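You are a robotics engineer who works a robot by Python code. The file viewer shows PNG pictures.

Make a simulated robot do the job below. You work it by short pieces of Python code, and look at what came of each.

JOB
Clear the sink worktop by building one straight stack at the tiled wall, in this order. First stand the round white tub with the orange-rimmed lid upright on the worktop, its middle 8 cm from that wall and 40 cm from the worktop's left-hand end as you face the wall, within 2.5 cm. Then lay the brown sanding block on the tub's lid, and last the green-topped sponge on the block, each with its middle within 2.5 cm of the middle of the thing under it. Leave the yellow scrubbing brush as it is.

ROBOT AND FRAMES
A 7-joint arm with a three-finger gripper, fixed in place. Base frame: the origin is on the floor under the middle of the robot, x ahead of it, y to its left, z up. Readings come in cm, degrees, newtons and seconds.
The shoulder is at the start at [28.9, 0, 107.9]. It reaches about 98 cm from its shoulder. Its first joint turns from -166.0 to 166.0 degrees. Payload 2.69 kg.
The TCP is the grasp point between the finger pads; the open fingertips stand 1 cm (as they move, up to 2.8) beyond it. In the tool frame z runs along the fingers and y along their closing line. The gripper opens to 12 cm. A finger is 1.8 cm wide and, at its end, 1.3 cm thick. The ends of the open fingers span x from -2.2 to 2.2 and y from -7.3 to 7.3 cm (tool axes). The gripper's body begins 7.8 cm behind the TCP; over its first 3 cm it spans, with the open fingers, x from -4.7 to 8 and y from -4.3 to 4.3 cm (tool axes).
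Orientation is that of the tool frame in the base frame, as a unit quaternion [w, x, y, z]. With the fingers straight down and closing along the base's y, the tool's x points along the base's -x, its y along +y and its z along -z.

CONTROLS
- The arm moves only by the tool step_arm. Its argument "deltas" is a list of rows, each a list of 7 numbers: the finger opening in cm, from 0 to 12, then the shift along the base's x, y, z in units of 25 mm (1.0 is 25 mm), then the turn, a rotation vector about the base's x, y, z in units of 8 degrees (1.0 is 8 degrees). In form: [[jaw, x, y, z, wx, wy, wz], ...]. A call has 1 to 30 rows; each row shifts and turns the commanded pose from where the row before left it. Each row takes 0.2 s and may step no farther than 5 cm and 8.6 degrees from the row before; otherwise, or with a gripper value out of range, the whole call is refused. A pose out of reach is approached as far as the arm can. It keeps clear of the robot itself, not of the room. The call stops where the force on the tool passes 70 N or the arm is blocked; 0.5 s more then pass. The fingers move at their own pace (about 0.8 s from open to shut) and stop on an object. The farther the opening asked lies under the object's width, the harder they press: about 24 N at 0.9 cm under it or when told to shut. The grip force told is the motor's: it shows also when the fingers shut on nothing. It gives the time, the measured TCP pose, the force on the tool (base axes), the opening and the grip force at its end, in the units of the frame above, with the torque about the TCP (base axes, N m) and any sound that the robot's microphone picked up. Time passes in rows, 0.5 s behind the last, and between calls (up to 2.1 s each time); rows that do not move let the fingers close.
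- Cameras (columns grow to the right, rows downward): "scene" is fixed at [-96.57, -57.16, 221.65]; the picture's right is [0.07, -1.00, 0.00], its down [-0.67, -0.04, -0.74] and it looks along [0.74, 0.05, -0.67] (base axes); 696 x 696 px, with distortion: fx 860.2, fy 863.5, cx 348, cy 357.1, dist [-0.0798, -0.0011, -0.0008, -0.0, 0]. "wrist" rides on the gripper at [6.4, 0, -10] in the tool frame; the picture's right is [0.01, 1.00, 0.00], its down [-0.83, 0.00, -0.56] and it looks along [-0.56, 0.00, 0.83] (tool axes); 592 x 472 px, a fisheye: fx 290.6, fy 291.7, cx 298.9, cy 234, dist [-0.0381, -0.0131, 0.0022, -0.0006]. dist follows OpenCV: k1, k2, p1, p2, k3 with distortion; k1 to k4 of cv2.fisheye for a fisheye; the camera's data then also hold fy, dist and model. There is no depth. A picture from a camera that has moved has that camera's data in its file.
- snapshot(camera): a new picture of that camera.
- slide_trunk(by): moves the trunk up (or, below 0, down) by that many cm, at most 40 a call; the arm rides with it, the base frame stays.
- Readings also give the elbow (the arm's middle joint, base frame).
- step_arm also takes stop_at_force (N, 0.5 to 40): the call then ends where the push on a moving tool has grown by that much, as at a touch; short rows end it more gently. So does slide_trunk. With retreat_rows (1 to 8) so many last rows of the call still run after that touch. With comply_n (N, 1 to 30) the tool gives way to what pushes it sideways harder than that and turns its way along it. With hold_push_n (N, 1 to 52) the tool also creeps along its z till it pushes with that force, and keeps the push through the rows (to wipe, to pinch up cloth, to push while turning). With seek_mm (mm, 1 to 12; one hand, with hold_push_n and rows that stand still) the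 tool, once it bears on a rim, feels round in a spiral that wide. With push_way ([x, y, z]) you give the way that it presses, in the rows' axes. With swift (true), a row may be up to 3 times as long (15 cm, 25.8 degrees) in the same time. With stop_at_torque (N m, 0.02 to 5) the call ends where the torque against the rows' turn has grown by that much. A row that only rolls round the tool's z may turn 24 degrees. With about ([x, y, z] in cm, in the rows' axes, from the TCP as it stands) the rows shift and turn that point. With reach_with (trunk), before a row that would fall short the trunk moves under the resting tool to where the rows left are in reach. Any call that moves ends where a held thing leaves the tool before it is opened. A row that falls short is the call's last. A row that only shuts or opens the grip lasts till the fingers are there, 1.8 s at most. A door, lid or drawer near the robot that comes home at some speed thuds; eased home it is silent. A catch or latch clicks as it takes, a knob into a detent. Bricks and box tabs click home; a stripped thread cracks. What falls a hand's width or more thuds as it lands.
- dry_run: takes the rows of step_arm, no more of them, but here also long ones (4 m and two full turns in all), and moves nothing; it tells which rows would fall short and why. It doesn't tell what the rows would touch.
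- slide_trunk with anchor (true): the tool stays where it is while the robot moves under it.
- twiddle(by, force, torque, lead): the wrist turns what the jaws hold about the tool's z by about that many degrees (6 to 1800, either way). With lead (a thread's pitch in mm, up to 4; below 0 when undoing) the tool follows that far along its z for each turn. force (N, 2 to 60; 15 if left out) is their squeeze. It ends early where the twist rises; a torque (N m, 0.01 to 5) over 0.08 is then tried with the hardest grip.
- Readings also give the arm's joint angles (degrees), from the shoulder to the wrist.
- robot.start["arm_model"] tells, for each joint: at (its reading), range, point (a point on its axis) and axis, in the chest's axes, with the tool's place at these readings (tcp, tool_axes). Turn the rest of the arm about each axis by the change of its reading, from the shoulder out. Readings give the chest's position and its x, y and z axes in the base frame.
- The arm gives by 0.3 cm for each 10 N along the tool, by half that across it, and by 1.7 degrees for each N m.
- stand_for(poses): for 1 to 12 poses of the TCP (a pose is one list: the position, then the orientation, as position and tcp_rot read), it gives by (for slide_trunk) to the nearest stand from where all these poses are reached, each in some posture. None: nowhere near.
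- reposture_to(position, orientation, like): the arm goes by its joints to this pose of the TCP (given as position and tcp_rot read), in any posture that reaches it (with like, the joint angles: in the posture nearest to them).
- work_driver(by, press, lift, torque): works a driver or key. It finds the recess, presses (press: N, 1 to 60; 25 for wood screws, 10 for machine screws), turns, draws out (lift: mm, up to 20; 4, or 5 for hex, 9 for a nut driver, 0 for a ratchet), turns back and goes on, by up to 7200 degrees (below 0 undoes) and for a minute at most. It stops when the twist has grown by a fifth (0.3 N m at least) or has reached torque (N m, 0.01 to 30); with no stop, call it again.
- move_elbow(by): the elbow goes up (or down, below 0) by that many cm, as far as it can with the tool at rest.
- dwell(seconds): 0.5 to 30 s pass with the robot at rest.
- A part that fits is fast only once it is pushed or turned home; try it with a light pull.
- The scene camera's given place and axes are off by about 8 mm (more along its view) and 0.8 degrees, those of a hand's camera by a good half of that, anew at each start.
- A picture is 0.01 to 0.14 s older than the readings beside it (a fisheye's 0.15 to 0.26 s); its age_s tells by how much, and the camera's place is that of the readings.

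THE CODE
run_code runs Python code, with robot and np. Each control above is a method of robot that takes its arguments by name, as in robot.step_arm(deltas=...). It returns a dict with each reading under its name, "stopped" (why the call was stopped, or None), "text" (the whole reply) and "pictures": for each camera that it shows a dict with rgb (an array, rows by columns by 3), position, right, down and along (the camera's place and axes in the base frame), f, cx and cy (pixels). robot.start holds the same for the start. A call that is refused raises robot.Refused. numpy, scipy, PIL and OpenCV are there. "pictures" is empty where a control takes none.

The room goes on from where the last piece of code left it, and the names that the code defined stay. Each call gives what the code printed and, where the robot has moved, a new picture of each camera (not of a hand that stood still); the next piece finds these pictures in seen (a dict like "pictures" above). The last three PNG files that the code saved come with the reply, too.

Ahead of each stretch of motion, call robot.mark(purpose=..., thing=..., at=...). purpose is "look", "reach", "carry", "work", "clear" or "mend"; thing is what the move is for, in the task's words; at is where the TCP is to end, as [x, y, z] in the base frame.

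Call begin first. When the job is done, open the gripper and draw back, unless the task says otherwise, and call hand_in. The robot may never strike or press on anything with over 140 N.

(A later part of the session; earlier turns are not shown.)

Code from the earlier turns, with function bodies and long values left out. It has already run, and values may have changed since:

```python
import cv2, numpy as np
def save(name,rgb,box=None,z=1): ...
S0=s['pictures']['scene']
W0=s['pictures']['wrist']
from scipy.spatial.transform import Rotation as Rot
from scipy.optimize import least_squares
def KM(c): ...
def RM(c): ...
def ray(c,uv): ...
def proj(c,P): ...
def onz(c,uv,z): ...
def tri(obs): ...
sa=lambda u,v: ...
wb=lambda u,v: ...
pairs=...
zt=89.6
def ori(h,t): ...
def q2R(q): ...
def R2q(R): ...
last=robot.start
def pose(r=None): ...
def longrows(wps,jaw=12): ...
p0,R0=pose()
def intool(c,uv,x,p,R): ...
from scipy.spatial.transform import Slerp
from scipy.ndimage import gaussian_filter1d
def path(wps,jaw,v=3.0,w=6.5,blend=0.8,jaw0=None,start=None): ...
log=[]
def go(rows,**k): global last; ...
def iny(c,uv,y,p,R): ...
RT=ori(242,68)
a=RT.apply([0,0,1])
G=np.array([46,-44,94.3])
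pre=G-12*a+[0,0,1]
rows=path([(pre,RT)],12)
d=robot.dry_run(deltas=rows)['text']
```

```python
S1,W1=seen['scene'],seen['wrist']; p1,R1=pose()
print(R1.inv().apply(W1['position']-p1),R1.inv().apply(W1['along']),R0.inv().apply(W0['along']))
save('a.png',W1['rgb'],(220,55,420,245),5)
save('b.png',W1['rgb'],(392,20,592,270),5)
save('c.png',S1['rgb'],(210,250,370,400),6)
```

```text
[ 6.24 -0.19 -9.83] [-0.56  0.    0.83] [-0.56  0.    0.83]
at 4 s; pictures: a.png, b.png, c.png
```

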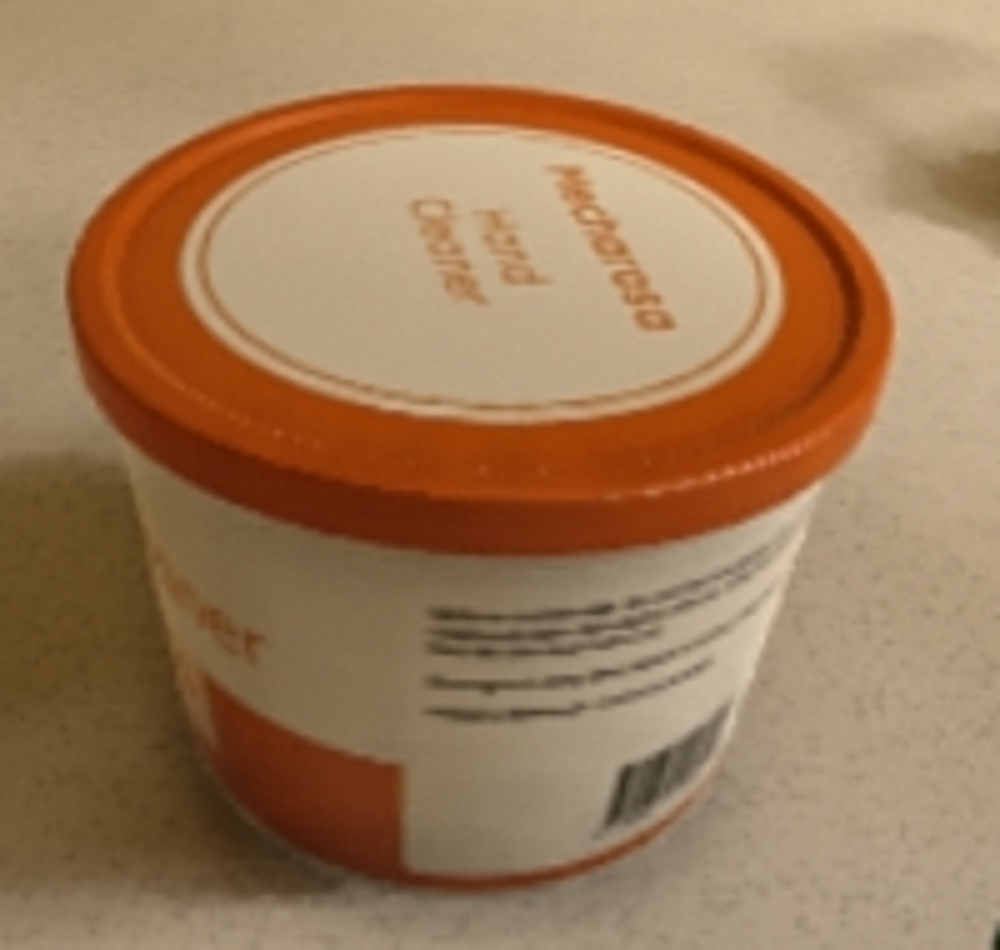

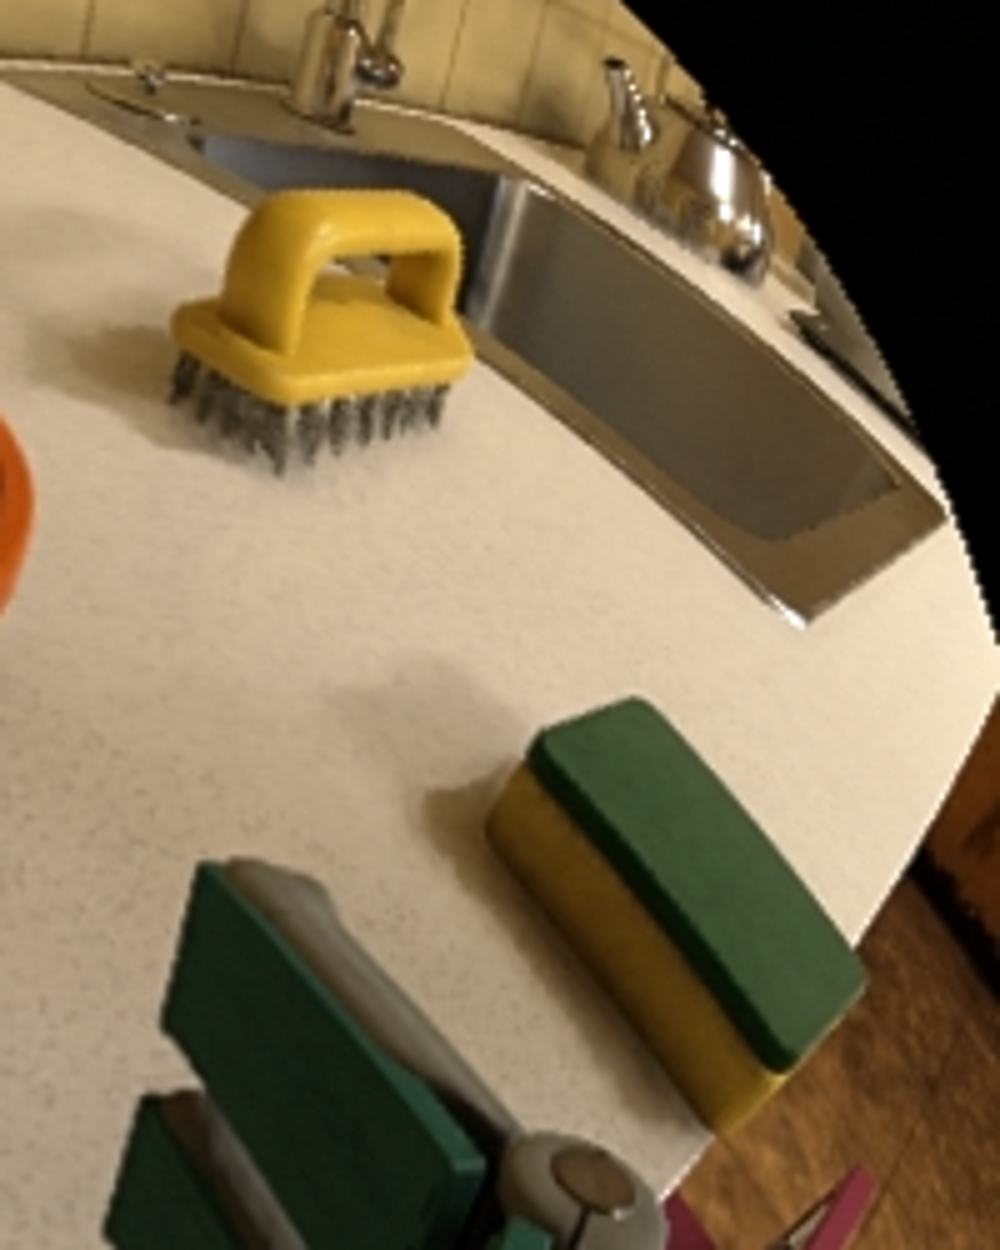

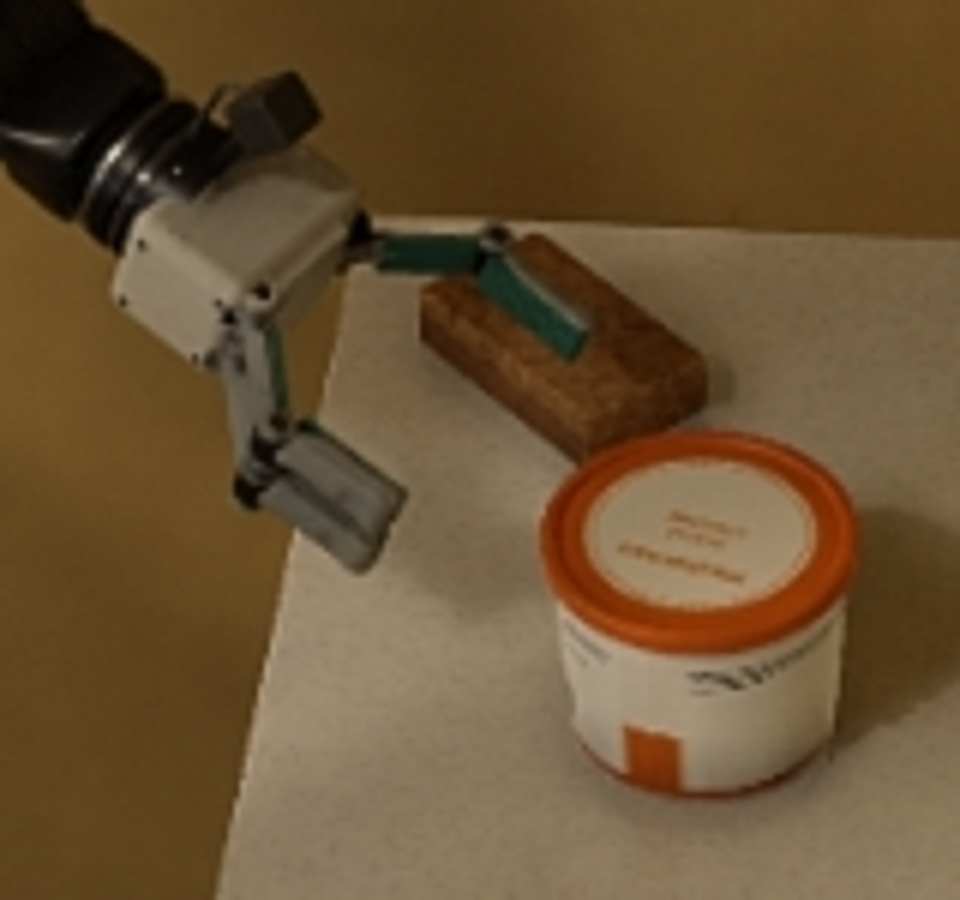

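```python
from scipy.ndimage import map_coordinates, gaussian_filter
def snap(c,pts,rng=3,closed=False,step=None):
    """refine a hand-picked polyline to the strongest colour edge across it"""
    im=gaussian_filter(c['rgb'].astype(float),(0.6,0.6,0)); pts=np.array(pts,float); out=[]
    for i,p in enumerate(pts):
        t=(pts[(i+1)%len(pts)]-pts[i-1]) if closed else (pts[min(i+1,len(pts)-1)]-pts[max(i-1,0)])
        t/=np.linalg.norm(t); n=np.array([-t[1],t[0]]); s=np.arange(-rng-.5,rng+.51,.1)
        v=np.mean([[map_coordinates(im[...,k],[p[1]+s*n[1]+o*t[1],p[0]+s*n[0]+o*t[0]],order=1) for k in range(3)] for o in(-1,0,1)],0)
        g=np.linalg.norm(v[:,10:]-v[:,:-10],axis=0); j=g.argmax(); w=np.clip(g-.6*g[j],0,None)*(abs(np.arange(len(g))-j)<15)
        out.append(p+n*(w@s[5:-5])/w.sum())
    return np.array(out)
def label(c,seed):
    im=cv2.resize(c['rgb'],None,fx=4,fy=4,interpolation=cv2.INTER_CUBIC).astype(float)
    m=((im[...,2]/(im[...,0]+1))>0.36).astype(np.uint8); n,l=cv2.connectedComponents(m,connectivity=4)
    x,y=int(seed[0]*4),int(seed[1]*4); ids=l[y-20:y+20,x-20:x+20]; k=np.bincount(ids[ids>0]).argmax()
    ct=max(cv2.findContours((l==k).astype(np.uint8),cv2.RETR_EXTERNAL,cv2.CHAIN_APPROX_NONE)[0],key=len)[:,0]
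    return ((ct+.5)/4-.5)[::max(1,len(ct)//20)]
wa=lambda u,v:(220+(u+.5)/5-.5,55+(v+.5)/5-.5)
sc=lambda u,v:(210+(u+.5)/6-.5,250+(v+.5)/6-.5)
sg=lambda u,v:(110+(u+.5)/6-.5,90+(v+.5)/6-.5)
cams={'S':S0,'W0':W0,'W1':W1}; tp={'W0':(p0,R0),'W1':(p1,R1)}
E=[('S','label',label(S0,(327,339))),('W0','label',label(W0,(75,97))),('W1','label',label(W1,(295,108))),
('S','front',snap(S0,[(267,300),(259,338),(250,382),(229,478),(211,560),(197,632),(186,688)])),
('S','back',snap(S0,[(521,317),(528,370),(538,449),(546,515),(551,550)],2)),
('S','end',snap(S0,[(280,286.3),(330,288),(400,291),(450,293),(495,294.8)])),
('W0','end',snap(W0,[(35,236),(70,236.5),(100,237),(130,237.5),(190,238),(208,238)],2)),
('W0','back',snap(W0,[(7,180),(12,198),(18,218)],2)),
('W0','front',np.array([wb(779,100),wb(780,300),wb(789,480),wb(808,680),wb(835,870)])),
('W1','back',snap(W1,[(85,103),(115,88),(150,73),(200,55),(260,40),(320,33),(370,32)],3)),
('W1','end',snap(W1,[(70,122),(58,155),(49,190),(43,240),(42,290),(47,350),(58,405)],3)),
('W1','bot',snap(W1,[wa(*q) for q in [(250,818),(310,860),(400,886),(480,891),(560,880),(630,848),(690,800)]],1)),
('S','bot',np.array([sa(*q) for q in [(450,540),(490,560),(535,565),(580,557),(620,538)]])),
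('W0','bot',np.array([wb(*q) for q in [(490,265),(507,295),(512,330),(507,370),(495,402)]])),
('W1','rim',snap(W1,[wa(*q) for q in [(80,240),(150,165),(280,105),(440,85),(600,98),(750,150),(850,225),(888,290)]],1.5)),
('W1','rim',np.array([wa(*q) for q in [(200,435),(350,485),(520,501),(700,485)]])),
('W1','rimlow',snap(W1,[wa(*q) for q in [(130,440),(220,498),(350,540),(500,556),(650,545),(780,505),(840,465)]],1.5)),
('S','rim',snap(S0,[sa(*q) for q in [(410,318),(460,272),(535,257),(610,274),(655,315)]],1.5)),
('S','rimlow',snap(S0,[sa(*q) for q in [(430,412),(480,438),(535,446),(590,436),(640,408)]],1.5)),
('W0','rim',snap(W0,[wb(*q) for q in [(285,246),(235,300),(209,370),(212,450),(250,520)]],1.5)),
]
# features on the hand: name -> tool coordinates (with free parameters)
H=[('W0','W0','k1',(102.5,282)),('W0','W0','k2',(510.5,255.5)),('S','W0','k1',sg(590,722)),('S','W0','k2',sg(165,733)),('S','W1','k1',sc(495,237)),('S','W1','k2',sc(274,428)),
   ('W0','W0','b2',(453.5,385)),('S','W1','b2',sc(262,293)),('W0','W0','t1a',(174.5,215.5)),('W0','W0','t1b',(181.5,243.5)),('S','W1','t1a',sc(588,335)),('S','W1','t1b',sc(569,361)),
   ('W0','W0','t2a',(431.5,192.5)),('W0','W0','t2b',(412.8,265))]
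par=dict(zt=(89.6,5),yf=(-26.3,5),yb=(-88.5,5),xe=(76,5),yaw=(0,1),cx=(46,5),cy=(-44,5),zl=(98.2,5),rl=(4.2,2),zr=(98.4,5),rr=(5.75,2),hl=(1,1),rb=(4.8,2),
  k1x=(1.0,.2),ky=(7.2,.5),kz=(-4.3,.6),b2x=(2.5,.4),b2y=(3.7,.6),b2z=(-8,1),ty=(6,.08),tz=(1,.15),tw=(.85,.08),fo=(1.3,.05))
for i in range(3): par.update({f'sp{i}':(0,1.0),f'sr{i}':(0,.7),f'wp{i}':(0,.4),f'wr{i}':(0,.45)})
def fix(c,m):
    k='w' if c['model']=='fisheye' else 's'; M=RM(c); c=dict(c)
    c['position']=c['position']+M@np.array([m[f'{k}p{i}'] for i in range(3)])
    M=M@Rot.from_rotvec(np.radians([m[f'{k}r{i}'] for i in range(3)])).as_matrix(); c['right'],c['down'],c['along']=M.T; return c
th=np.linspace(0,2*np.pi,121)
def circ(x,y,z,r): return np.c_[x+r*np.cos(th),y+r*np.sin(th),z+0*th]
def curve(n,m):
    s=np.linspace(0,1,121); k=np.radians(m['yaw'])
    if n in('front','back'): x=-45+130*s; return np.c_[x,m['yf' if n=='front' else 'yb']+k*(x-36),m['zt']+0*s]
    if n=='end': y=-95+75*s; return np.c_[m['xe']-k*(y+80),y,m['zt']+0*s]
    cx,cy=(m['cx2'],m['cy2']) if n.endswith('2') else (m['cx'],m['cy']); n=n.rstrip('2')
    z,r={'label':(m['zl'],m['rl']),'rim':(m['zr'],m['rr']),'rimlow':(m['zr']-m['hl'],m['rr']),'bot':(m['zt']+.05,m['rb'])}[n]; return circ(cx,cy,z,r)
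def hand(n,m): return np.array({'k1':(m['k1x'],-m['ky'],m['kz']),'k2':(m['k1x']+m['fo'],m['ky'],m['kz']),'b2':(m['b2x'],m['b2y'],m['b2z']),'t1a':(m['tw'],-m['ty'],m['tz']),'t1b':(-m['tw'],-m['ty'],m['tz']),'t2a':(m['tw']+m['fo'],m['ty'],m['tz']),'t2b':(-m['tw']-m['fo'],m['ty'],m['tz'])}[n])
def cdist(uv,pts):
    mid=(uv[1:]+uv[:-1])/2; j=np.linalg.norm(pts[:,None]-mid[None],axis=2).argmin(1); t=uv[j+1]-uv[j]; t/=np.linalg.norm(t,axis=1)[:,None]; d=pts-uv[j]; return t[:,0]*d[:,1]-t[:,1]*d[:,0]
def solve(show=True):
    for k in cams:
        if k!='S':
            for i in range(3): par.setdefault(f'{k}dp{i}',(0,.08)); par.setdefault(f'{k}dr{i}',(0,.12))
    ks=list(par); x0=np.array([par[k][0] for k in ks],float); sd=np.array([par[k][1] for k in ks])
    def res(x,v=False):
        m=dict(zip(ks,x)); C={k:fix(c,m) for k,c in cams.items()}; r=[(x-x0)/sd]
        for k,c in C.items():
            if k!='S':
                c['position']=c['position']+[m[f'{k}dp{i}'] for i in range(3)]
                c['right'],c['down'],c['along']=(RM(c)@Rot.from_rotvec(np.radians([m[f'{k}dr{i}'] for i in range(3)])).as_matrix()).T
        for k,n,pts in E:
            e=cdist(proj(C[k],curve(n,m)),pts); r.append(e/.7)
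            if v: print(k,n,e.mean().round(2),e.std().round(2))
        for k,t,n,uv in H:
            e=proj(C[k],tp[t][0]+tp[t][1].apply(hand(n,m)))[0]-uv; r.append(e/(.7 if k=='S' else 1.5))
            if v: print(k,t,n,e)
        return np.concatenate(r)
    o=least_squares(res,x0,loss='soft_l1',f_scale=2,x_scale=sd); res(o.x,show); cov=np.sqrt(np.diag(np.linalg.inv(o.jac.T@o.jac)))
    print('; '.join(f'{k} {v:.2f}±{s:.2f}' for k,v,s in zip(ks,o.x,cov) if not k.startswith('W'))); return dict(zip(ks,o.x))
m=solve()
c=fix(W1,m)
for uv in [wa(125,455),wa(150,570),wa(180,690),wa(820,495),wa(790,590),wa(745,710)]:
    d=ray(c,uv); o=c['position']-[m['cx'],m['cy'],0]; t=-(o[:2]@d[:2])/(d[:2]@d[:2]); q=o+t*d; print('body r',np.linalg.norm(q[:2]).round(2),'z',q[2].round(2))
```

```text
S label -0.22 0.15
W0 label 0.02 0.09
W1 label 0.1 0.1
S front -0.21 0.2
S back 0.09 0.15
S end 0.17 0.12
W0 end 0.0 0.15
W0 back -0.3 0.05
W0 front 0.31 0.76
W1 back -0.14 0.09
W1 end -0.02 0.2
W1 bot -0.02 0.24
S bot -0.21 0.32
W0 bot 0.18 0.09
W1 rim 0.02 0.21
W1 rim 0.08 0.31
W1 rimlow -0.03 0.11
S rim -0.05 0.18
S rimlow 0.14 0.16
W0 rim 0.02 0.17
W0 W0 k1 [-0.02 -0.1 ]
W0 W0 k2 [-0.13  0.89]
S W0 k1 [-0.09  0.57]
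S W0 k2 [-0.66 -0.11]
S W1 k1 [ 0.22 -0.13]
S W1 k2 [ 0.66 -0.57]
W0 W0 b2 [-0.01 -0.16]
S W1 b2 [-0.3  -0.08]
W0 W0 t1a [ 0.04 -0.86]
W0 W0 t1b [-0.17 -0.37]
S W1 t1a [-0.97  0.23]
S W1 t1b [0.08 0.31]
W0 W0 t2a [ 0.   -0.18]
W0 W0 t2b [-0.19 -0.1 ]
zt 91.36±0.17; yf -26.72±0.11; yb -88.30±0.26; xe 74.68±0.21; yaw -0.05±0.18; cx 45.10±0.09; cy -43.34±0.11; zl 100.29±0.13; rl 4.18±0.02; zr 100.36±0.13; rr 5.73±0.03; hl 0.82±0.04; rb 4.69±0.06; k1x 0.95±0.08; ky 7.29±0.08; kz -4.20±0.13; b2x 2.28±0.14; b2y 2.99±0.09; b2z -8.31±0.13; ty 6.04±0.05; tz 0.88±0.11; tw 0.83±0.04; fo 1.31±0.04; sp0 -0.59±0.62; sr0 0.23±0.16; wp0 -0.07±0.08; wr0 0.44±0.15; sp1 -0.48±0.55; sr1 0.25±0.18; wp1 -0.39±0.08; wr1 -0.01±0.14; sp2 0.75±0.57; sr2 -0.07±0.17; wp2 -0.93±0.13; wr2 -0.10±0.15
body r 5.26 z 97.58
body r 5.15 z 95.22
body r 4.97 z 92.34
body r 5.26 z 97.63
body r 5.2 z 95.66
body r 5.01 z 92.75
at 4 s; pictures: none, as the robot has not moved
```

```python
ah=np.array([a[0],a[1],0]);ah/=np.linalg.norm(ah)
G=np.array([m['cx'],m['cy'],95.6])-0.5*ah
rows=path([(G-7.5*a+[0,0,.2],RT),(G,RT)],12,v=1.8); d=robot.dry_run(deltas=rows)['text']; print(G,len(rows),d)
if d.startswith('every'):
    robot.mark(purpose='reach',thing='round white tub with the orange-rimmed lid',at=G.tolist())
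    go(rows)
    save('c.png',robot.snapshot(camera='scene')['pictures']['scene']['rgb'],(230,260,390,410),6)
```

```text
[ 45.33 -42.9   95.6 ] 9 every row is in reach
t: 6.3
position: [45.42, -42.7, 95.44]
tcp_rot: [-0.481, -0.425, 0.71, -0.287]
contact_force: [0.6, -0.4, 0.1]
torque: [-0.01, 0.01, 0.01]
opening: 11.98
gripper_force: 0.0
joint angles: [10.9, 40.8, -35.3, 134.6, -93.9, 44.9, -8.6]
elbow: [55.84, -7.54, 135.57]
joints allow a turn about the tool's z of: [180.0, -160.0]
trunk travel left (down, up): [-37.5, 21.1]
chest position: [29.0, 0.08, 107.62]
chest axes: [[1.0, 0.0001, -0.0009], [-0.0001, 1.0, 0.0003], [0.0009, -0.0003, 1.0]]
at 6 s; pictures: scene, wrist, c.png
```

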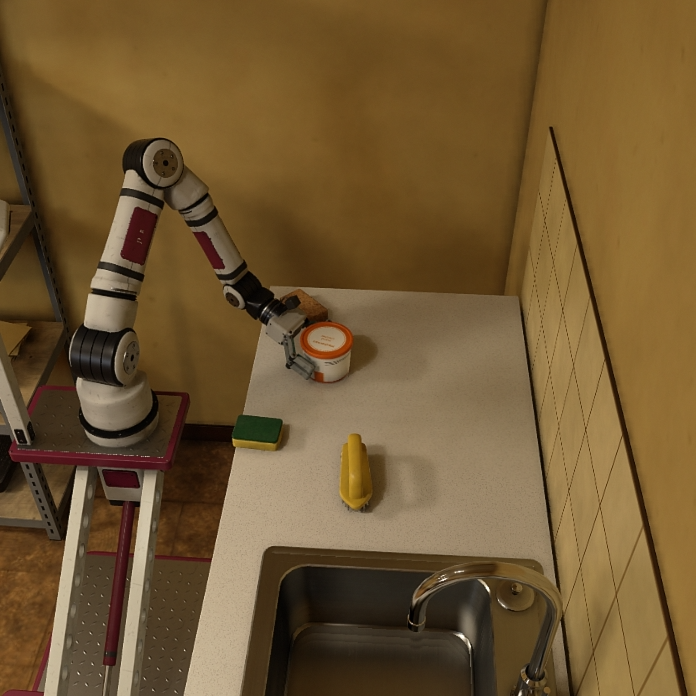

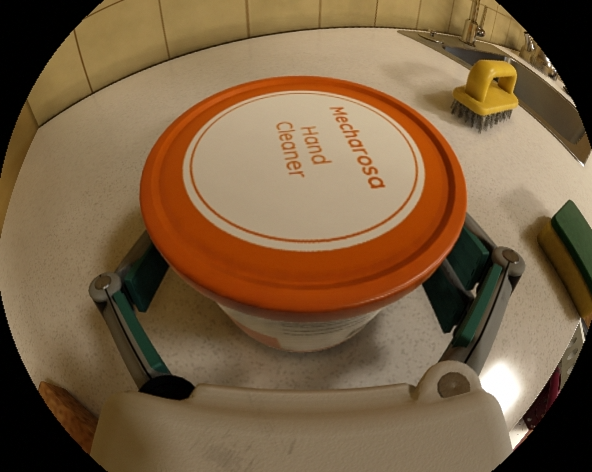

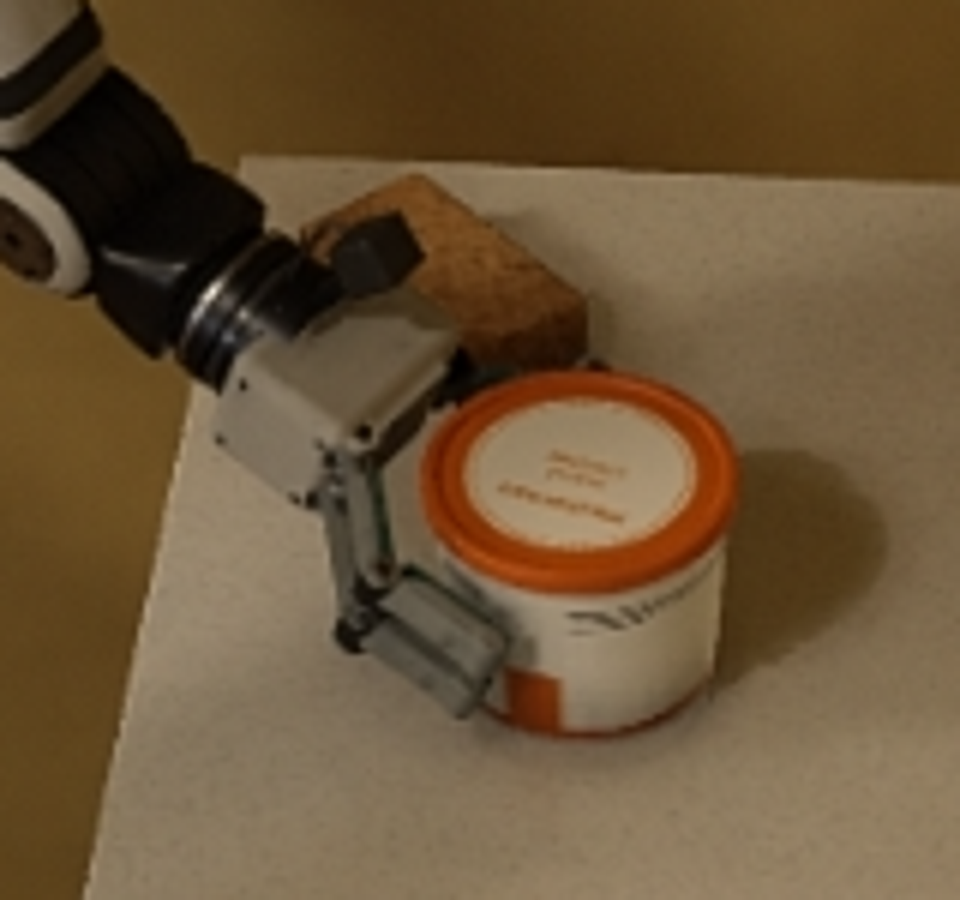

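```python
W2=seen['wrist']; p2,R2=pose(); cams['W2']=W2; tp['W2']=(p2,R2)
sd_=lambda u,v:(230+(u+.5)/6-.5,260+(v+.5)/6-.5)
E+=[('W2','rim',snap(W2,[(142,180),(160,138),(200,103),(250,83),(300,76),(355,82),(410,105),(448,142),(465,185)],2)),
    ('W2','label',snap(W2,[(183,175),(195,138),(235,106),(300,91),(365,101),(410,135),(425,178),(410,215),(365,242),(305,251),(245,242),(200,213)],2,closed=True)),
    ('W2','back',snap(W2,[(48,120),(90,96),(130,76),(190,52),(260,35),(320,28),(380,28)],3)),
    ('W2','end',snap(W2,[(32,142),(20,172),(10,205),(3,238)],3))]
H+=[('S','W2','k2',sd_(383,570)),('S','W2','b2',sd_(364,432))]
m=solve()
print('tub axis from TCP: ahead',(np.array([m['cx'],m['cy'],0])-p2)@ah,'side',(np.array([m['cx'],m['cy'],p2[2]])-p2)@R2.apply([0,1,0]))
```

```text
S label -0.19 0.16
W0 label 0.04 0.1
W1 label 0.13 0.11
S front -0.28 0.23
S back 0.13 0.15
S end 0.19 0.1
W0 end -0.06 0.18
W0 back -0.23 0.05
W0 front 0.4 0.7
W1 back -0.1 0.09
W1 end 0.01 0.18
W1 bot 0.0 0.22
S bot -0.32 0.37
W0 bot 0.17 0.08
W1 rim 0.02 0.15
W1 rim 0.16 0.31
W1 rimlow -0.02 0.14
S rim -0.04 0.14
S rimlow 0.15 0.17
W0 rim 0.0 0.16
W2 rim 0.02 0.2
W2 label -0.04 0.13
W2 back -0.17 0.1
W2 end 0.04 0.14
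W0 W0 k1 [ 0.11 -0.13]
W0 W0 k2 [-0.38  0.68]
S W0 k1 [-0.18  0.55]
S W0 k2 [-0.64 -0.06]
S W1 k1 [ 0.19 -0.34]
S W1 k2 [ 0.71 -0.83]
W0 W0 b2 [-0.22 -0.39]
S W1 b2 [-0.21 -0.58]
W0 W0 t1a [ 0.02 -0.84]
W0 W0 t1b [-0.19 -0.37]
S W1 t1a [-1.02 -0.03]
S W1 t1b [0.04 0.06]
W0 W0 t2a [-0.17 -0.25]
W0 W0 t2b [-0.36 -0.19]
S W2 k2 [-0.55  0.31]
S W2 b2 [-0.81  0.34]
zt 91.15±0.16; yf -26.72±0.10; yb -88.40±0.23; xe 74.80±0.18; yaw -0.10±0.17; cx 45.10±0.08; cy -43.39±0.10; zl 100.15±0.13; rl 4.18±0.02; zr 100.23±0.13; rr 5.73±0.03; hl 0.84±0.04; rb 4.69±0.06; k1x 0.95±0.08; ky 7.30±0.07; kz -4.16±0.12; b2x 2.33±0.11; b2y 2.96±0.08; b2z -8.30±0.12; ty 6.05±0.05; tz 0.92±0.10; tw 0.83±0.04; fo 1.31±0.04; sp0 -0.57±0.59; sr0 0.27±0.15; wp0 -0.05±0.08; wr0 0.43±0.12; sp1 -0.23±0.53; sr1 0.25±0.17; wp1 -0.39±0.08; wr1 0.02±0.12; sp2 0.48±0.50; sr2 -0.01±0.16; wp2 -0.96±0.12; wr2 -0.08±0.14
tub axis from TCP: ahead 0.7615089857902249 side -0.05016111269769597
at 6 s; pictures: none, as the robot has not moved
```

```python
dd=(0.3*ah/2.5).tolist()
go([[11.2,*dd,0,0,0],[9.0,0,0,0,0,0,0],[9.0,0,0,0,0,0,0]])
```

```text
t: 7.2
position: [45.5, -43.02, 95.37]
tcp_rot: [-0.482, -0.424, 0.712, -0.286]
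contact_force: [-0.5, -0.4, 1.9]
mean force: [-1.14, -0.48, 0.9]
torque: [0.06, 0.07, -0.07]
opening: 10.31
gripper_force: 23.8
joint angles: [11.2, 41.0, -35.4, 134.4, -94.2, 44.7, -8.6]
elbow: [56.09, -7.62, 135.5]
joints allow a turn about the tool's z of: [180.0, -160.0]
trunk travel left (down, up): [-37.5, 21.1]
chest position: [28.99, 0.08, 107.62]
chest axes: [[1.0, 0.0, -0.0009], [0.0, 1.0, 0.0003], [0.0009, -0.0003, 1.0]]
at 7 s; pictures: scene, wrist
```

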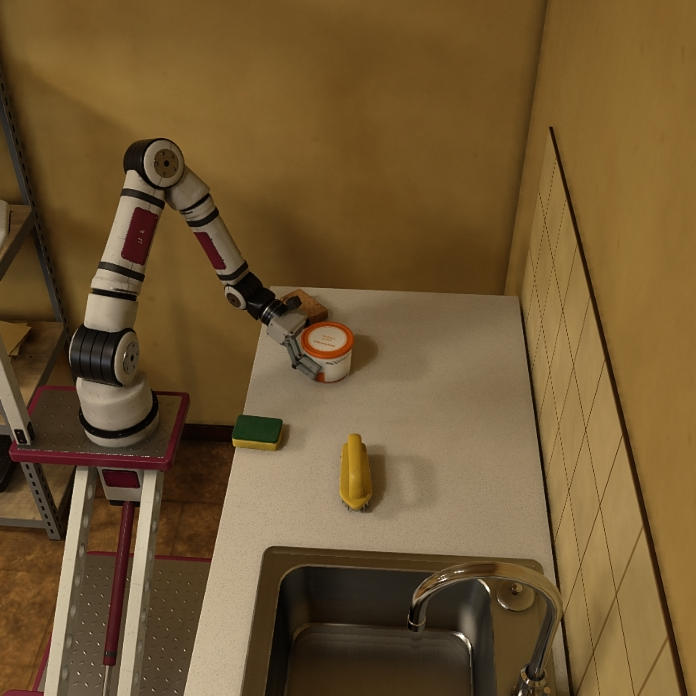

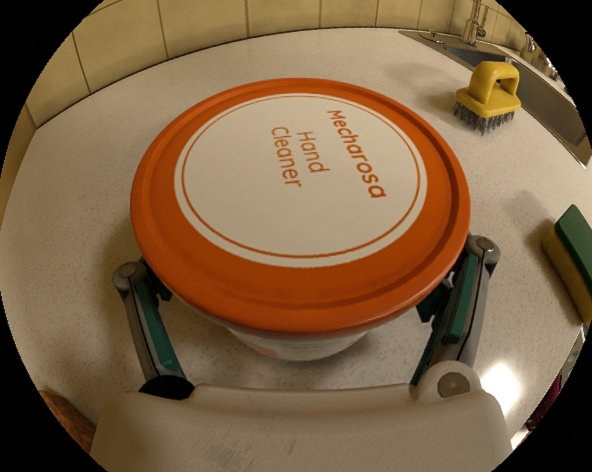

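```python
pg,Rg=pose(); W3=seen['wrist']
def fitlid(c,pts,r,x0,tilt=True):
    c=fix(c,m)
    def res(x):
        C=Rot.from_rotvec([x[3],x[4],0]).apply(circ(0,0,0,r))+x[:3]
        return np.r_[cdist(proj(c,C),pts),x[3:]*(1 if tilt else 1e4)]
    o=least_squares(res,[*x0,0,0]); return o.x[:3],np.degrees(o.x[3:]),o.fun.std()
LP=[(174,185),(187,145),(230,108),(300,93),(365,103),(412,140),(428,188),(412,228),(365,258),(302,268),(238,257),(192,226)]
lc,lt,e=fitlid(W3,snap(W3,LP,3,closed=True),m['rl'],[45,-43,100]); print(lc,lt,e, lc-pg)
off=np.r_[(lc-pg)[:2],0]
T=np.array([m['xe']-40,-80.7,pg[2]])-off
rows=path([(pg+[0,0,3.5],RT),(pg+[-1.5,-5,5],RT),(T+[1.5,5,5],RT),(T+[0,0,3.5],RT),(T+[0,0,1.6],RT)],9.0,v=2.6,blend=.6); d=robot.dry_run(deltas=rows)['text']; print(T,len(rows),d)
if d.startswith('every'):
    robot.mark(purpose='carry',thing='round white tub with the orange-rimmed lid',at=T.tolist())
    go(rows)
```

```text
[ 45.25 -43.52 100.12] [-0.27  0.07] 0.10343326052708308 [-0.25 -0.5   4.75]
[ 35.04 -80.2   95.37] 20 every row is in reach
t: 12.4
position: [35.02, -80.17, 97.15]
tcp_rot: [-0.477, -0.428, 0.711, -0.288]
contact_force: [-0.3, 0.4, -10.6]
torque: [0.06, -0.05, -0.04]
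opening: 10.31
gripper_force: 23.5
joint angles: [54.1, 61.9, -38.0, 76.6, -84.0, 19.4, -46.3]
elbow: [48.42, -30.75, 123.83]
joints allow a turn about the tool's z of: [340.0, -120.0]
trunk travel left (down, up): [-37.5, 21.1]
chest position: [29.14, -0.19, 107.7]
chest axes: [[1.0, 0.0, -0.001], [0.0, 1.0, 0.0016], [0.001, -0.0016, 1.0]]
at 12 s; pictures: scene, wrist
```

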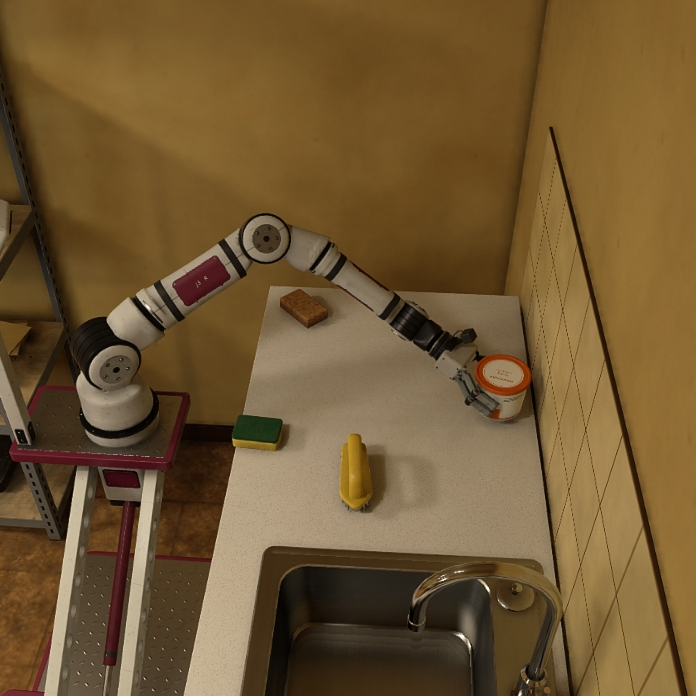

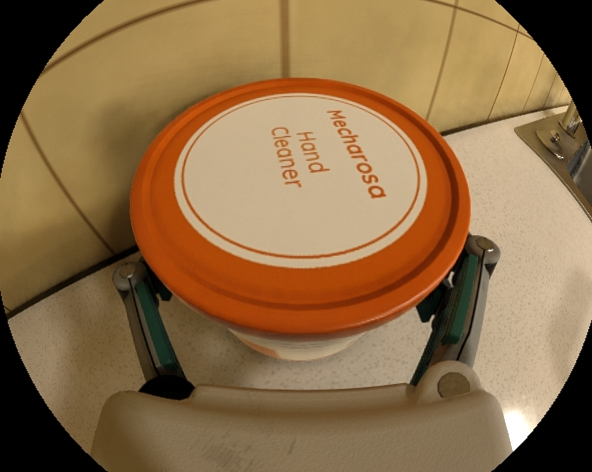

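```python
W4=seen['wrist']; S4=seen['scene']; p4,R4=pose(); c4=fix(W4,m); c2=fix(W2,m); c1=fix(W1,m)
for uv in snap(W4,[(15,314),(60,289),(105,268)],2).tolist()+snap(W4,[(450,134),(490,122.5),(530,113)],2).tolist(): print('back edge',onz(c4,uv,m['zt']))
def dark(c,u,v):
    g=c['rgb'][v-1:v+2,u-5:u+6].astype(float).sum(2).mean(0); w=np.clip(np.median(g)*.97-g,0,None); return (u-5+(w@np.arange(11))/w.sum(),v)
def ony(c,uv,y):
    d=ray(c,uv); return c['position']+d*(y-c['position'][1])/d[1]
A=[dark(W4,*q) for q in [(70,198),(285,45),(442,70),(505,75)]]; B=[dark(W2,*q) for q in [(84,68),(163,36),(247,18),(315,14),(362,14)]]
print([ony(c4,q,-88.9) for q in A]); print([ony(c2,q,-88.9) for q in B])
for qa in A:
    qb=min(B,key=lambda q:abs(ony(c2,q,-88.9)[0]-ony(c4,qa,-88.9)[0])); da,db=ray(c4,qa)[:2],ray(c2,qb)[:2]
    t=np.linalg.solve(np.c_[da,-db],(c2['position']-c4['position'])[:2]); print('grout',c4['position'][:2]+t[0]*da)
print(fitlid(W4,snap(W4,LP,3,closed=True),m['rl'],[35,-80,102]))
print(fitlid(S4,label(S4,(503,373)),m['rl'],[35,-80,102],False))
```

```text
back edge [ 60.86 -88.33  91.15]
back edge [ 53.05 -88.34  91.15]
back edge [ 47.72 -88.34  91.15]
back edge [ 11.27 -88.46  91.15]
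back edge [  0.75 -88.48  91.15]
back edge [-18.25 -88.54  91.15]
code12:5: RuntimeWarning: invalid value encountered in scalar divide
  g=c['rgb'][v-1:v+2,u-5:u+6].astype(float).sum(2).mean(0); w=np.clip(np.median(g)*.97-g,0,None); return (u-5+(w@np.arange(11))/w.sum(),v)
[array([ 46.51, -88.9 ,  98.03]), array([ 31.55, -88.9 , 102.61]), array([ 16.3 , -88.9 ,  99.53]), array([  1.35, -88.9 ,  99.13])]
[array([ 61.76, -88.9 ,  96.55]), array([ 46.56, -88.9 ,  95.85]), array([ 31.54, -88.9 ,  95.26]), array([ 16.37, -88.9 ,  94.41]), array([ 70.71, -88.9 , 130.57])]
grout [ 46.56 -88.99]
grout [ 31.51 -88.98]
grout [ 16.42 -88.82]
grout [ 21.4  -80.87]
(array([ 34.83, -80.56, 101.8 ]), array([-0.07, -0.23]), np.float64(0.09808547704229009))
(array([ 35.75, -80.77, 100.87]), array([0., 0.]), np.float64(0.0917828562595481))
at 12 s; pictures: none, as the robot has not moved
```

```python
robot.mark(purpose='carry',thing='round white tub with the orange-rimmed lid',at=[35.0,-80.5,95.4])
rows=[[9,0,dy/2.5,dz/2.5,0,0,0] for dy,dz in [(-.12,-.45),(-.12,-.45),(-.06,-.35),(0,-.2),(0,-.15),(0,-.12),(0,-.1),(0,-.1),(0,-.1),(0,-.1),(0,-.1),(0,-.1)]]
go(rows,stop_at_force=8)
```

```text
t: 14.9
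position: [34.96, -80.5, 95.44]
tcp_rot: [-0.479, -0.429, 0.71, -0.289]
contact_force: [0.1, 0.3, -7.7]
torque: [0.02, 0.08, -0.02]
opening: 10.31
gripper_force: 23.6
joint angles: [54.0, 64.1, -38.6, 75.7, -84.9, 19.2, -44.0]
elbow: [48.35, -31.03, 122.27]
joints allow a turn about the tool's z of: [340.0, -130.0]
trunk travel left (down, up): [-37.5, 21.1]
chest position: [29.14, -0.17, 107.7]
chest axes: [[1.0, 0.0, -0.0009], [0.0, 1.0, 0.0014], [0.0009, -0.0014, 1.0]]
stopped in row 10: the force on the tool changed by as much as was asked; the commanded pose now lies on the row's line, as far along as the tool got
at 15 s; pictures: scene, wrist
```

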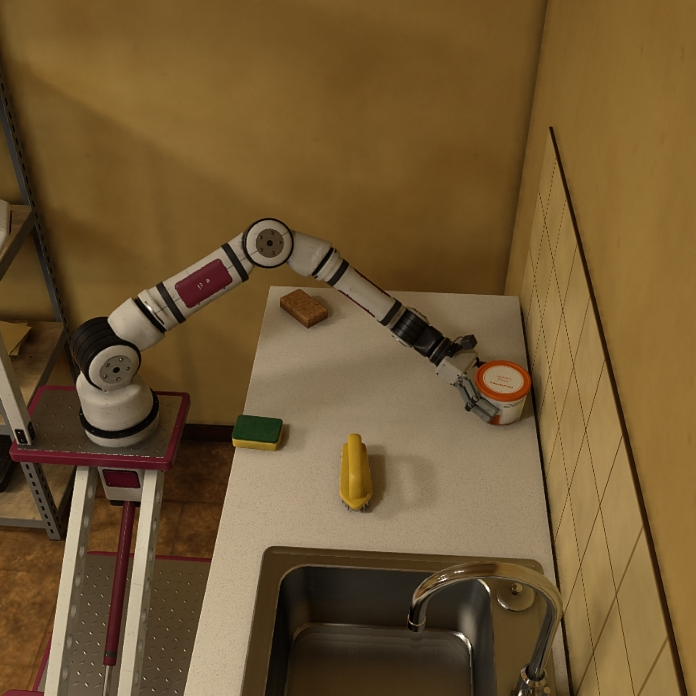

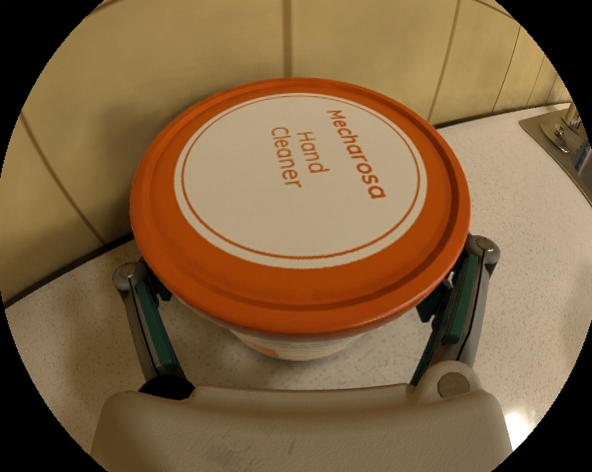

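```python
cS,c0=fix(S0,m),fix(W0,m); zt=m['zt']
for k,(u,v) in pairs.items(): print(k,*tri([(cS,u),(c0,v)]))
B=np.array([onz(cS,sa(*q),zt+2.6) for q in [(440,250),(543,198),(398,92),(299,142)]]); print(B,B.mean(0),[ (np.linalg.norm(B[i]-B[i-1]).round(2),np.degrees(np.arctan2(*(B[i]-B[i-1])[1::-1])).round(1)) for i in range(4)])
print([onz(cS,sa(*q),zt) for q in [(438,289),(541,235),(301,182)]],[onz(c0,wb(*q),zt) for q in [(573,634),(752,797)]])
w1b=lambda u,v:(392+(u+.5)/5-.5,20+(v+.5)/5-.5)
for u,v in [((311,748),(537,735)),((283,862),(638,696)),((61,836),(866,972)),((97,725),(785,1045))]: print('sponge',*tri([(cS,sa(*u)),(c1,w1b(*v))]))
print([onz(cS,sa(*q),zt) for q in [(281,904),(65,882)]],[onz(c1,w1b(*q),zt) for q in [(484,835),(722,1140)]])
```

```text
front corner [ 75.25 -26.56  90.79] [np.float64(0.02), np.float64(0.02)]
back corner [ 74.97 -88.58  91.13] [np.float64(0.07), np.float64(0.07)]
block near top [ 58.99 -37.58  93.5 ] [np.float64(0.32), np.float64(0.32)]
block near bot [ 59.1  -37.53  91.35] [np.float64(0.13), np.float64(0.13)]
block right top [ 63.36 -42.12  93.57] [np.float64(0.03), np.float64(0.03)]
block left top [ 66.88 -30.2   93.42] [np.float64(0.09), np.float64(0.09)]
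lid [ 45.23 -43.35 100.03] [np.float64(0.03), np.float64(0.03)]
[[ 58.93 -37.8   93.75]
 [ 63.12 -42.3   93.75]
 [ 70.9  -34.56  93.75]
 [ 66.64 -30.21  93.75]] [ 64.9  -36.22  93.75] [(np.float64(10.82), np.float64(-135.4)), (np.float64(6.15), np.float64(-47.1)), (np.float64(10.97), np.float64(44.9)), (np.float64(6.09), np.float64(134.3))]
[array([ 59.2 , -37.6 ,  91.15]), array([ 63.53, -42.14,  91.15]), array([ 66.83, -30.15,  91.15])] [array([ 59.02, -37.57,  91.15]), array([ 66.99, -30.27,  91.15])]
sponge [ 25.88 -35.74  94.36] [np.float64(0.02), np.float64(0.02)]
sponge [ 19.74 -35.39  94.14] [np.float64(0.07), np.float64(0.07)]
sponge [ 20.45 -26.24  94.22] [np.float64(0.03), np.float64(0.03)]
sponge [ 26.58 -26.84  94.35] [np.float64(0.1), np.float64(0.1)]
[array([ 20.15, -35.02,  91.15]), array([ 20.74, -26.06,  91.15])] [array([ 25.76, -35.66,  91.15]), array([ 26.29, -26.51,  91.15])]
at 15 s; pictures: none, as the robot has not moved
```

```python
hv=lambda h:np.array([np.cos(np.radians(h)),np.sin(np.radians(h)),0])
p,R=pose(); RB=ori(224,30); GB=np.array([65.05,-36.2,zt+3.8])-0.75*hv(224); RP=ori(250,30); RS=ori(173,30); GS=np.array([23.15,-31.05,zt+3.9])-0.75*hv(173)
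ST=np.array([34.8,-80.9,0]); PB=ST+[0,0,104]-.75*hv(250)
w=[(p-10*a,RT),(GB+[0,0,6],RB),(GB,RB),(GB+[0,-3,10],RB),(PB+[0,0,4],RP),(PB,RP),(PB+[1,3,7],RP),(GS+[0,0,8],RS),(GS,RS),(GS+[1,-2,12],RS),(PB+[0,0,7],RP),(PB+[0,0,2.6],RP),(PB+[3,8,15],RP)]
d1=robot.dry_run(deltas=longrows(w))['text']; print(d1)
rows=path([(p-11*a,RT),(GB+[-3,-4.5,9],RB),(GB+[-.3,-.4,5],RB)],12,v=3.0,blend=.7); d=robot.dry_run(deltas=rows)['text']; print(len(rows),d)
if d.startswith('every') and d1.startswith('every'):
    robot.mark(purpose='clear',thing='round white tub with the orange-rimmed lid',at=(p-11*a).tolist())
    go([[9,0,0,-.04,0,0,0],[12,0,0,0,0,0,0]]+rows[:5])
    robot.mark(purpose='reach',thing='brown sanding block',at=GB.tolist())
    go(rows[5:])
```

```text
every row is in reach
21 every row is in reach
t: 17.0
position: [40.31, -70.8, 99.56]
tcp_rot: [-0.474, -0.428, 0.714, -0.285]
contact_force: [0.0, 0.1, 0.3]
torque: [-0.02, -0.01, -0.04]
opening: 11.96
gripper_force: 0.1
joint angles: [39.3, 53.3, -42.5, 94.8, -88.8, 22.6, -36.9]
elbow: [52.83, -22.87, 129.19]
joints allow a turn about the tool's z of: [350.0, -130.0]
trunk travel left (down, up): [-37.5, 21.1]
chest position: [28.97, -0.09, 107.82]
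chest axes: [[1.0, -0.0002, -0.0009], [0.0002, 1.0, 0.0009], [0.0009, -0.0009, 1.0]]
t: 21.2
position: [65.05, -36.05, 99.94]
tcp_rot: [-0.241, -0.359, 0.896, -0.098]
contact_force: [0.4, -0.6, 0.2]
torque: [0.01, -0.02, 0.01]
opening: 11.96
gripper_force: 0.1
joint angles: [25.0, 31.0, -9.5, 98.8, -28.4, 60.7, -60.9]
elbow: [49.9, -10.4, 139.61]
joints allow a turn about the tool's z of: [310.0, -120.0]
trunk travel left (down, up): [-37.5, 21.1]
chest position: [29.07, -0.1, 107.78]
chest axes: [[1.0, 0.0, -0.001], [0.0, 1.0, 0.0004], [0.001, -0.0004, 1.0]]
at 21 s; pictures: scene, wrist
```

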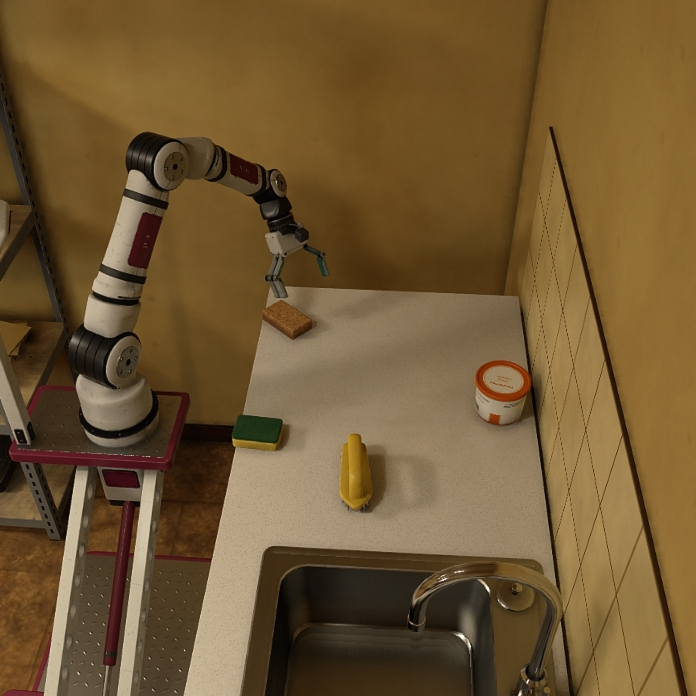

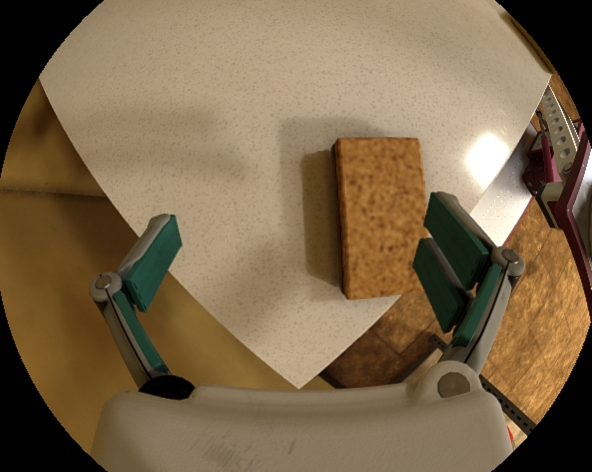

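```python
print([(r['t'],list(r['pictures'])) for r in log])
S5,W5=seen['scene'],seen['wrist']
W5b=robot.snapshot(camera='wrist')['pictures']['wrist']; S5b=robot.snapshot(camera='scene')['pictures']['scene']
ims=[r['pictures']['scene']['rgb'] for r in log[-3:] if 'scene' in r['pictures']]+[S5b['rgb']]
save('a.png',np.hstack([i[260:360,245:345] for i in ims]),None,4)
save('b.png',W5b['rgb'],(300,120,470,320),5)
print(fitlid(S5,label(S5,(503,379)),m['rl'],[35,-80,102],False))
l=np.array([onz(cS,q,m['zl']) for q in label(S5,(503,379))]); print('tub',(l.max(0)+l.min(0))/2)
```

```text
[(4.2, []), (6.3, []), (7.2, []), (12.4, []), (14.9, []), (17.0, []), (21.2, [])]
(array([ 36.41, -81.13,  98.55]), array([0., 0.]), np.float64(0.11816031665715643))
tub [ 34.69 -80.78 100.15]
at 21 s; pictures: a.png, b.png
```

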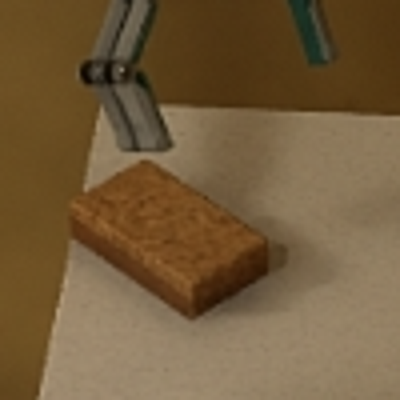

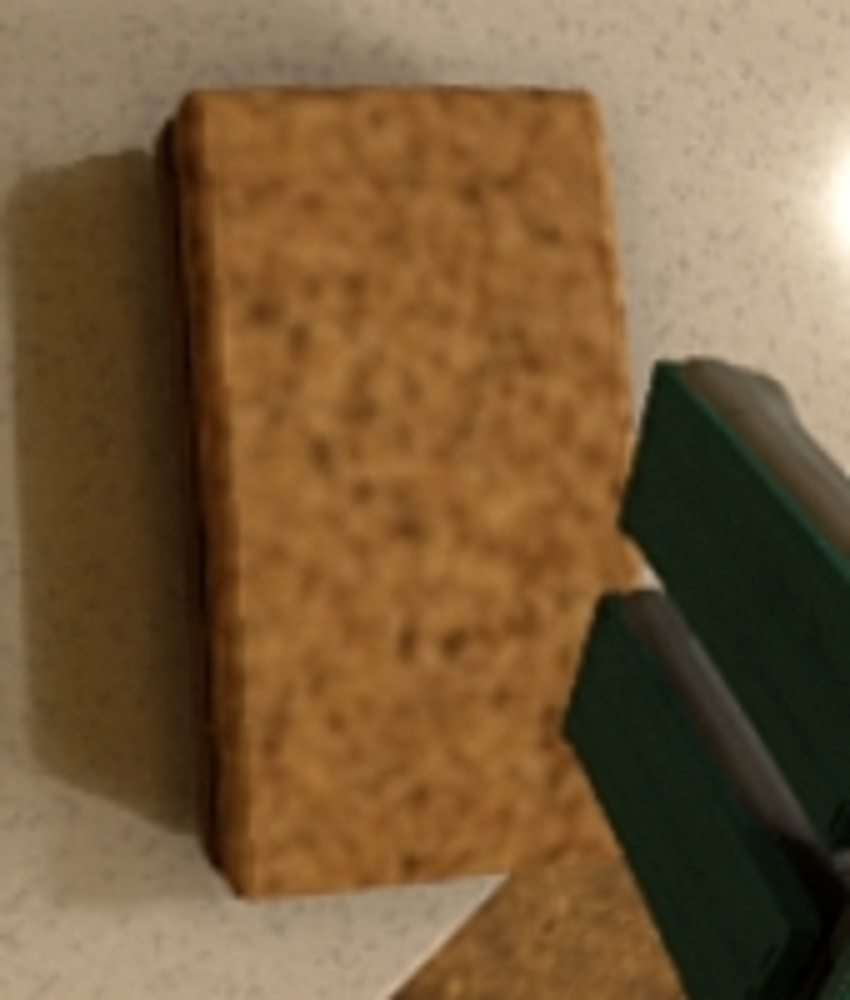

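```python
c5=fix(W5b,m); w5=lambda u,v:(300+(u+.5)/5-.5,120+(v+.5)/5-.5); s5=lambda u,v:(245+(u+.5)/4-.5,260+(v+.5)/4-.5)
for u,v in [((268,238),(185,90)),((192,285),(600,90)),((146,158),(236,899))]: print(*tri([(cS,s5(*u)),(c5,w5(*v))]))
B=np.array([onz(c5,w5(*q),zt+2.35) for q in [(602,90),(181,90),(232,900)]]); print(B,(B[0]+B[2])/2,[(np.linalg.norm(B[i]-B[i-1]).round(2),np.degrees(np.arctan2(*(B[i]-B[i-1])[1::-1])).round(1)) for i in (1,2)])
print('worktop corner',onz(c5,(299,388),zt),onz(c5,(40,80),zt),onz(c5,(105,196),zt))
```

```text
[ 58.99 -38.86  93.92] [np.float64(0.12), np.float64(0.12)]
[ 54.45 -34.85  93.9 ] [np.float64(0.07), np.float64(0.07)]
[ 66.28 -30.75  93.67] [np.float64(0.09), np.float64(0.09)]
[[ 54.22 -34.86  93.5 ]
 [ 58.92 -39.05  93.5 ]
 [ 66.34 -30.82  93.5 ]] [ 60.28 -32.84  93.5 ] [(np.float64(6.3), np.float64(-41.8)), (np.float64(11.08), np.float64(48.0))]
worktop corner [ 74.92 -26.99  91.15] [ 74.95 -75.75  91.15] [ 75.18 -51.11  91.15]
at 21 s; pictures: none, as the robot has not moved
```

```python
RB=ori(228,30); CB=np.array([60.3,-32.85,0]); GB=CB+[0,0,zt+3.9]-0.75*hv(228)
rows=path([(GB+[0,0,3.8],RB),(GB,RB)],9,v=1.8,blend=.6,jaw0=12); d=robot.dry_run(deltas=rows)['text']; print(GB,len(rows),d)
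if d.startswith('every'):
    robot.mark(purpose='reach',thing='brown sanding block',at=GB.tolist())
    go(rows)
```

```text
[ 60.8  -32.29  95.05] 8 every row is in reach
t: 23.1
position: [60.88, -32.37, 95.01]
tcp_rot: [-0.238, -0.395, 0.881, -0.104]
contact_force: [-0.2, 0.2, 0.1]
torque: [0.0, -0.02, -0.04]
opening: 9.0
gripper_force: 0.0
joint angles: [22.3, 28.4, -10.3, 114.1, -33.7, 48.8, -55.1]
elbow: [48.85, -9.4, 140.3]
joints allow a turn about the tool's z of: [310.0, -130.0]
trunk travel left (down, up): [-37.5, 21.1]
chest position: [29.07, -0.09, 107.77]
chest axes: [[1.0, 0.0, -0.001], [0.0, 1.0, 0.0003], [0.001, -0.0003, 1.0]]
at 23 s; pictures: scene, wrist
```

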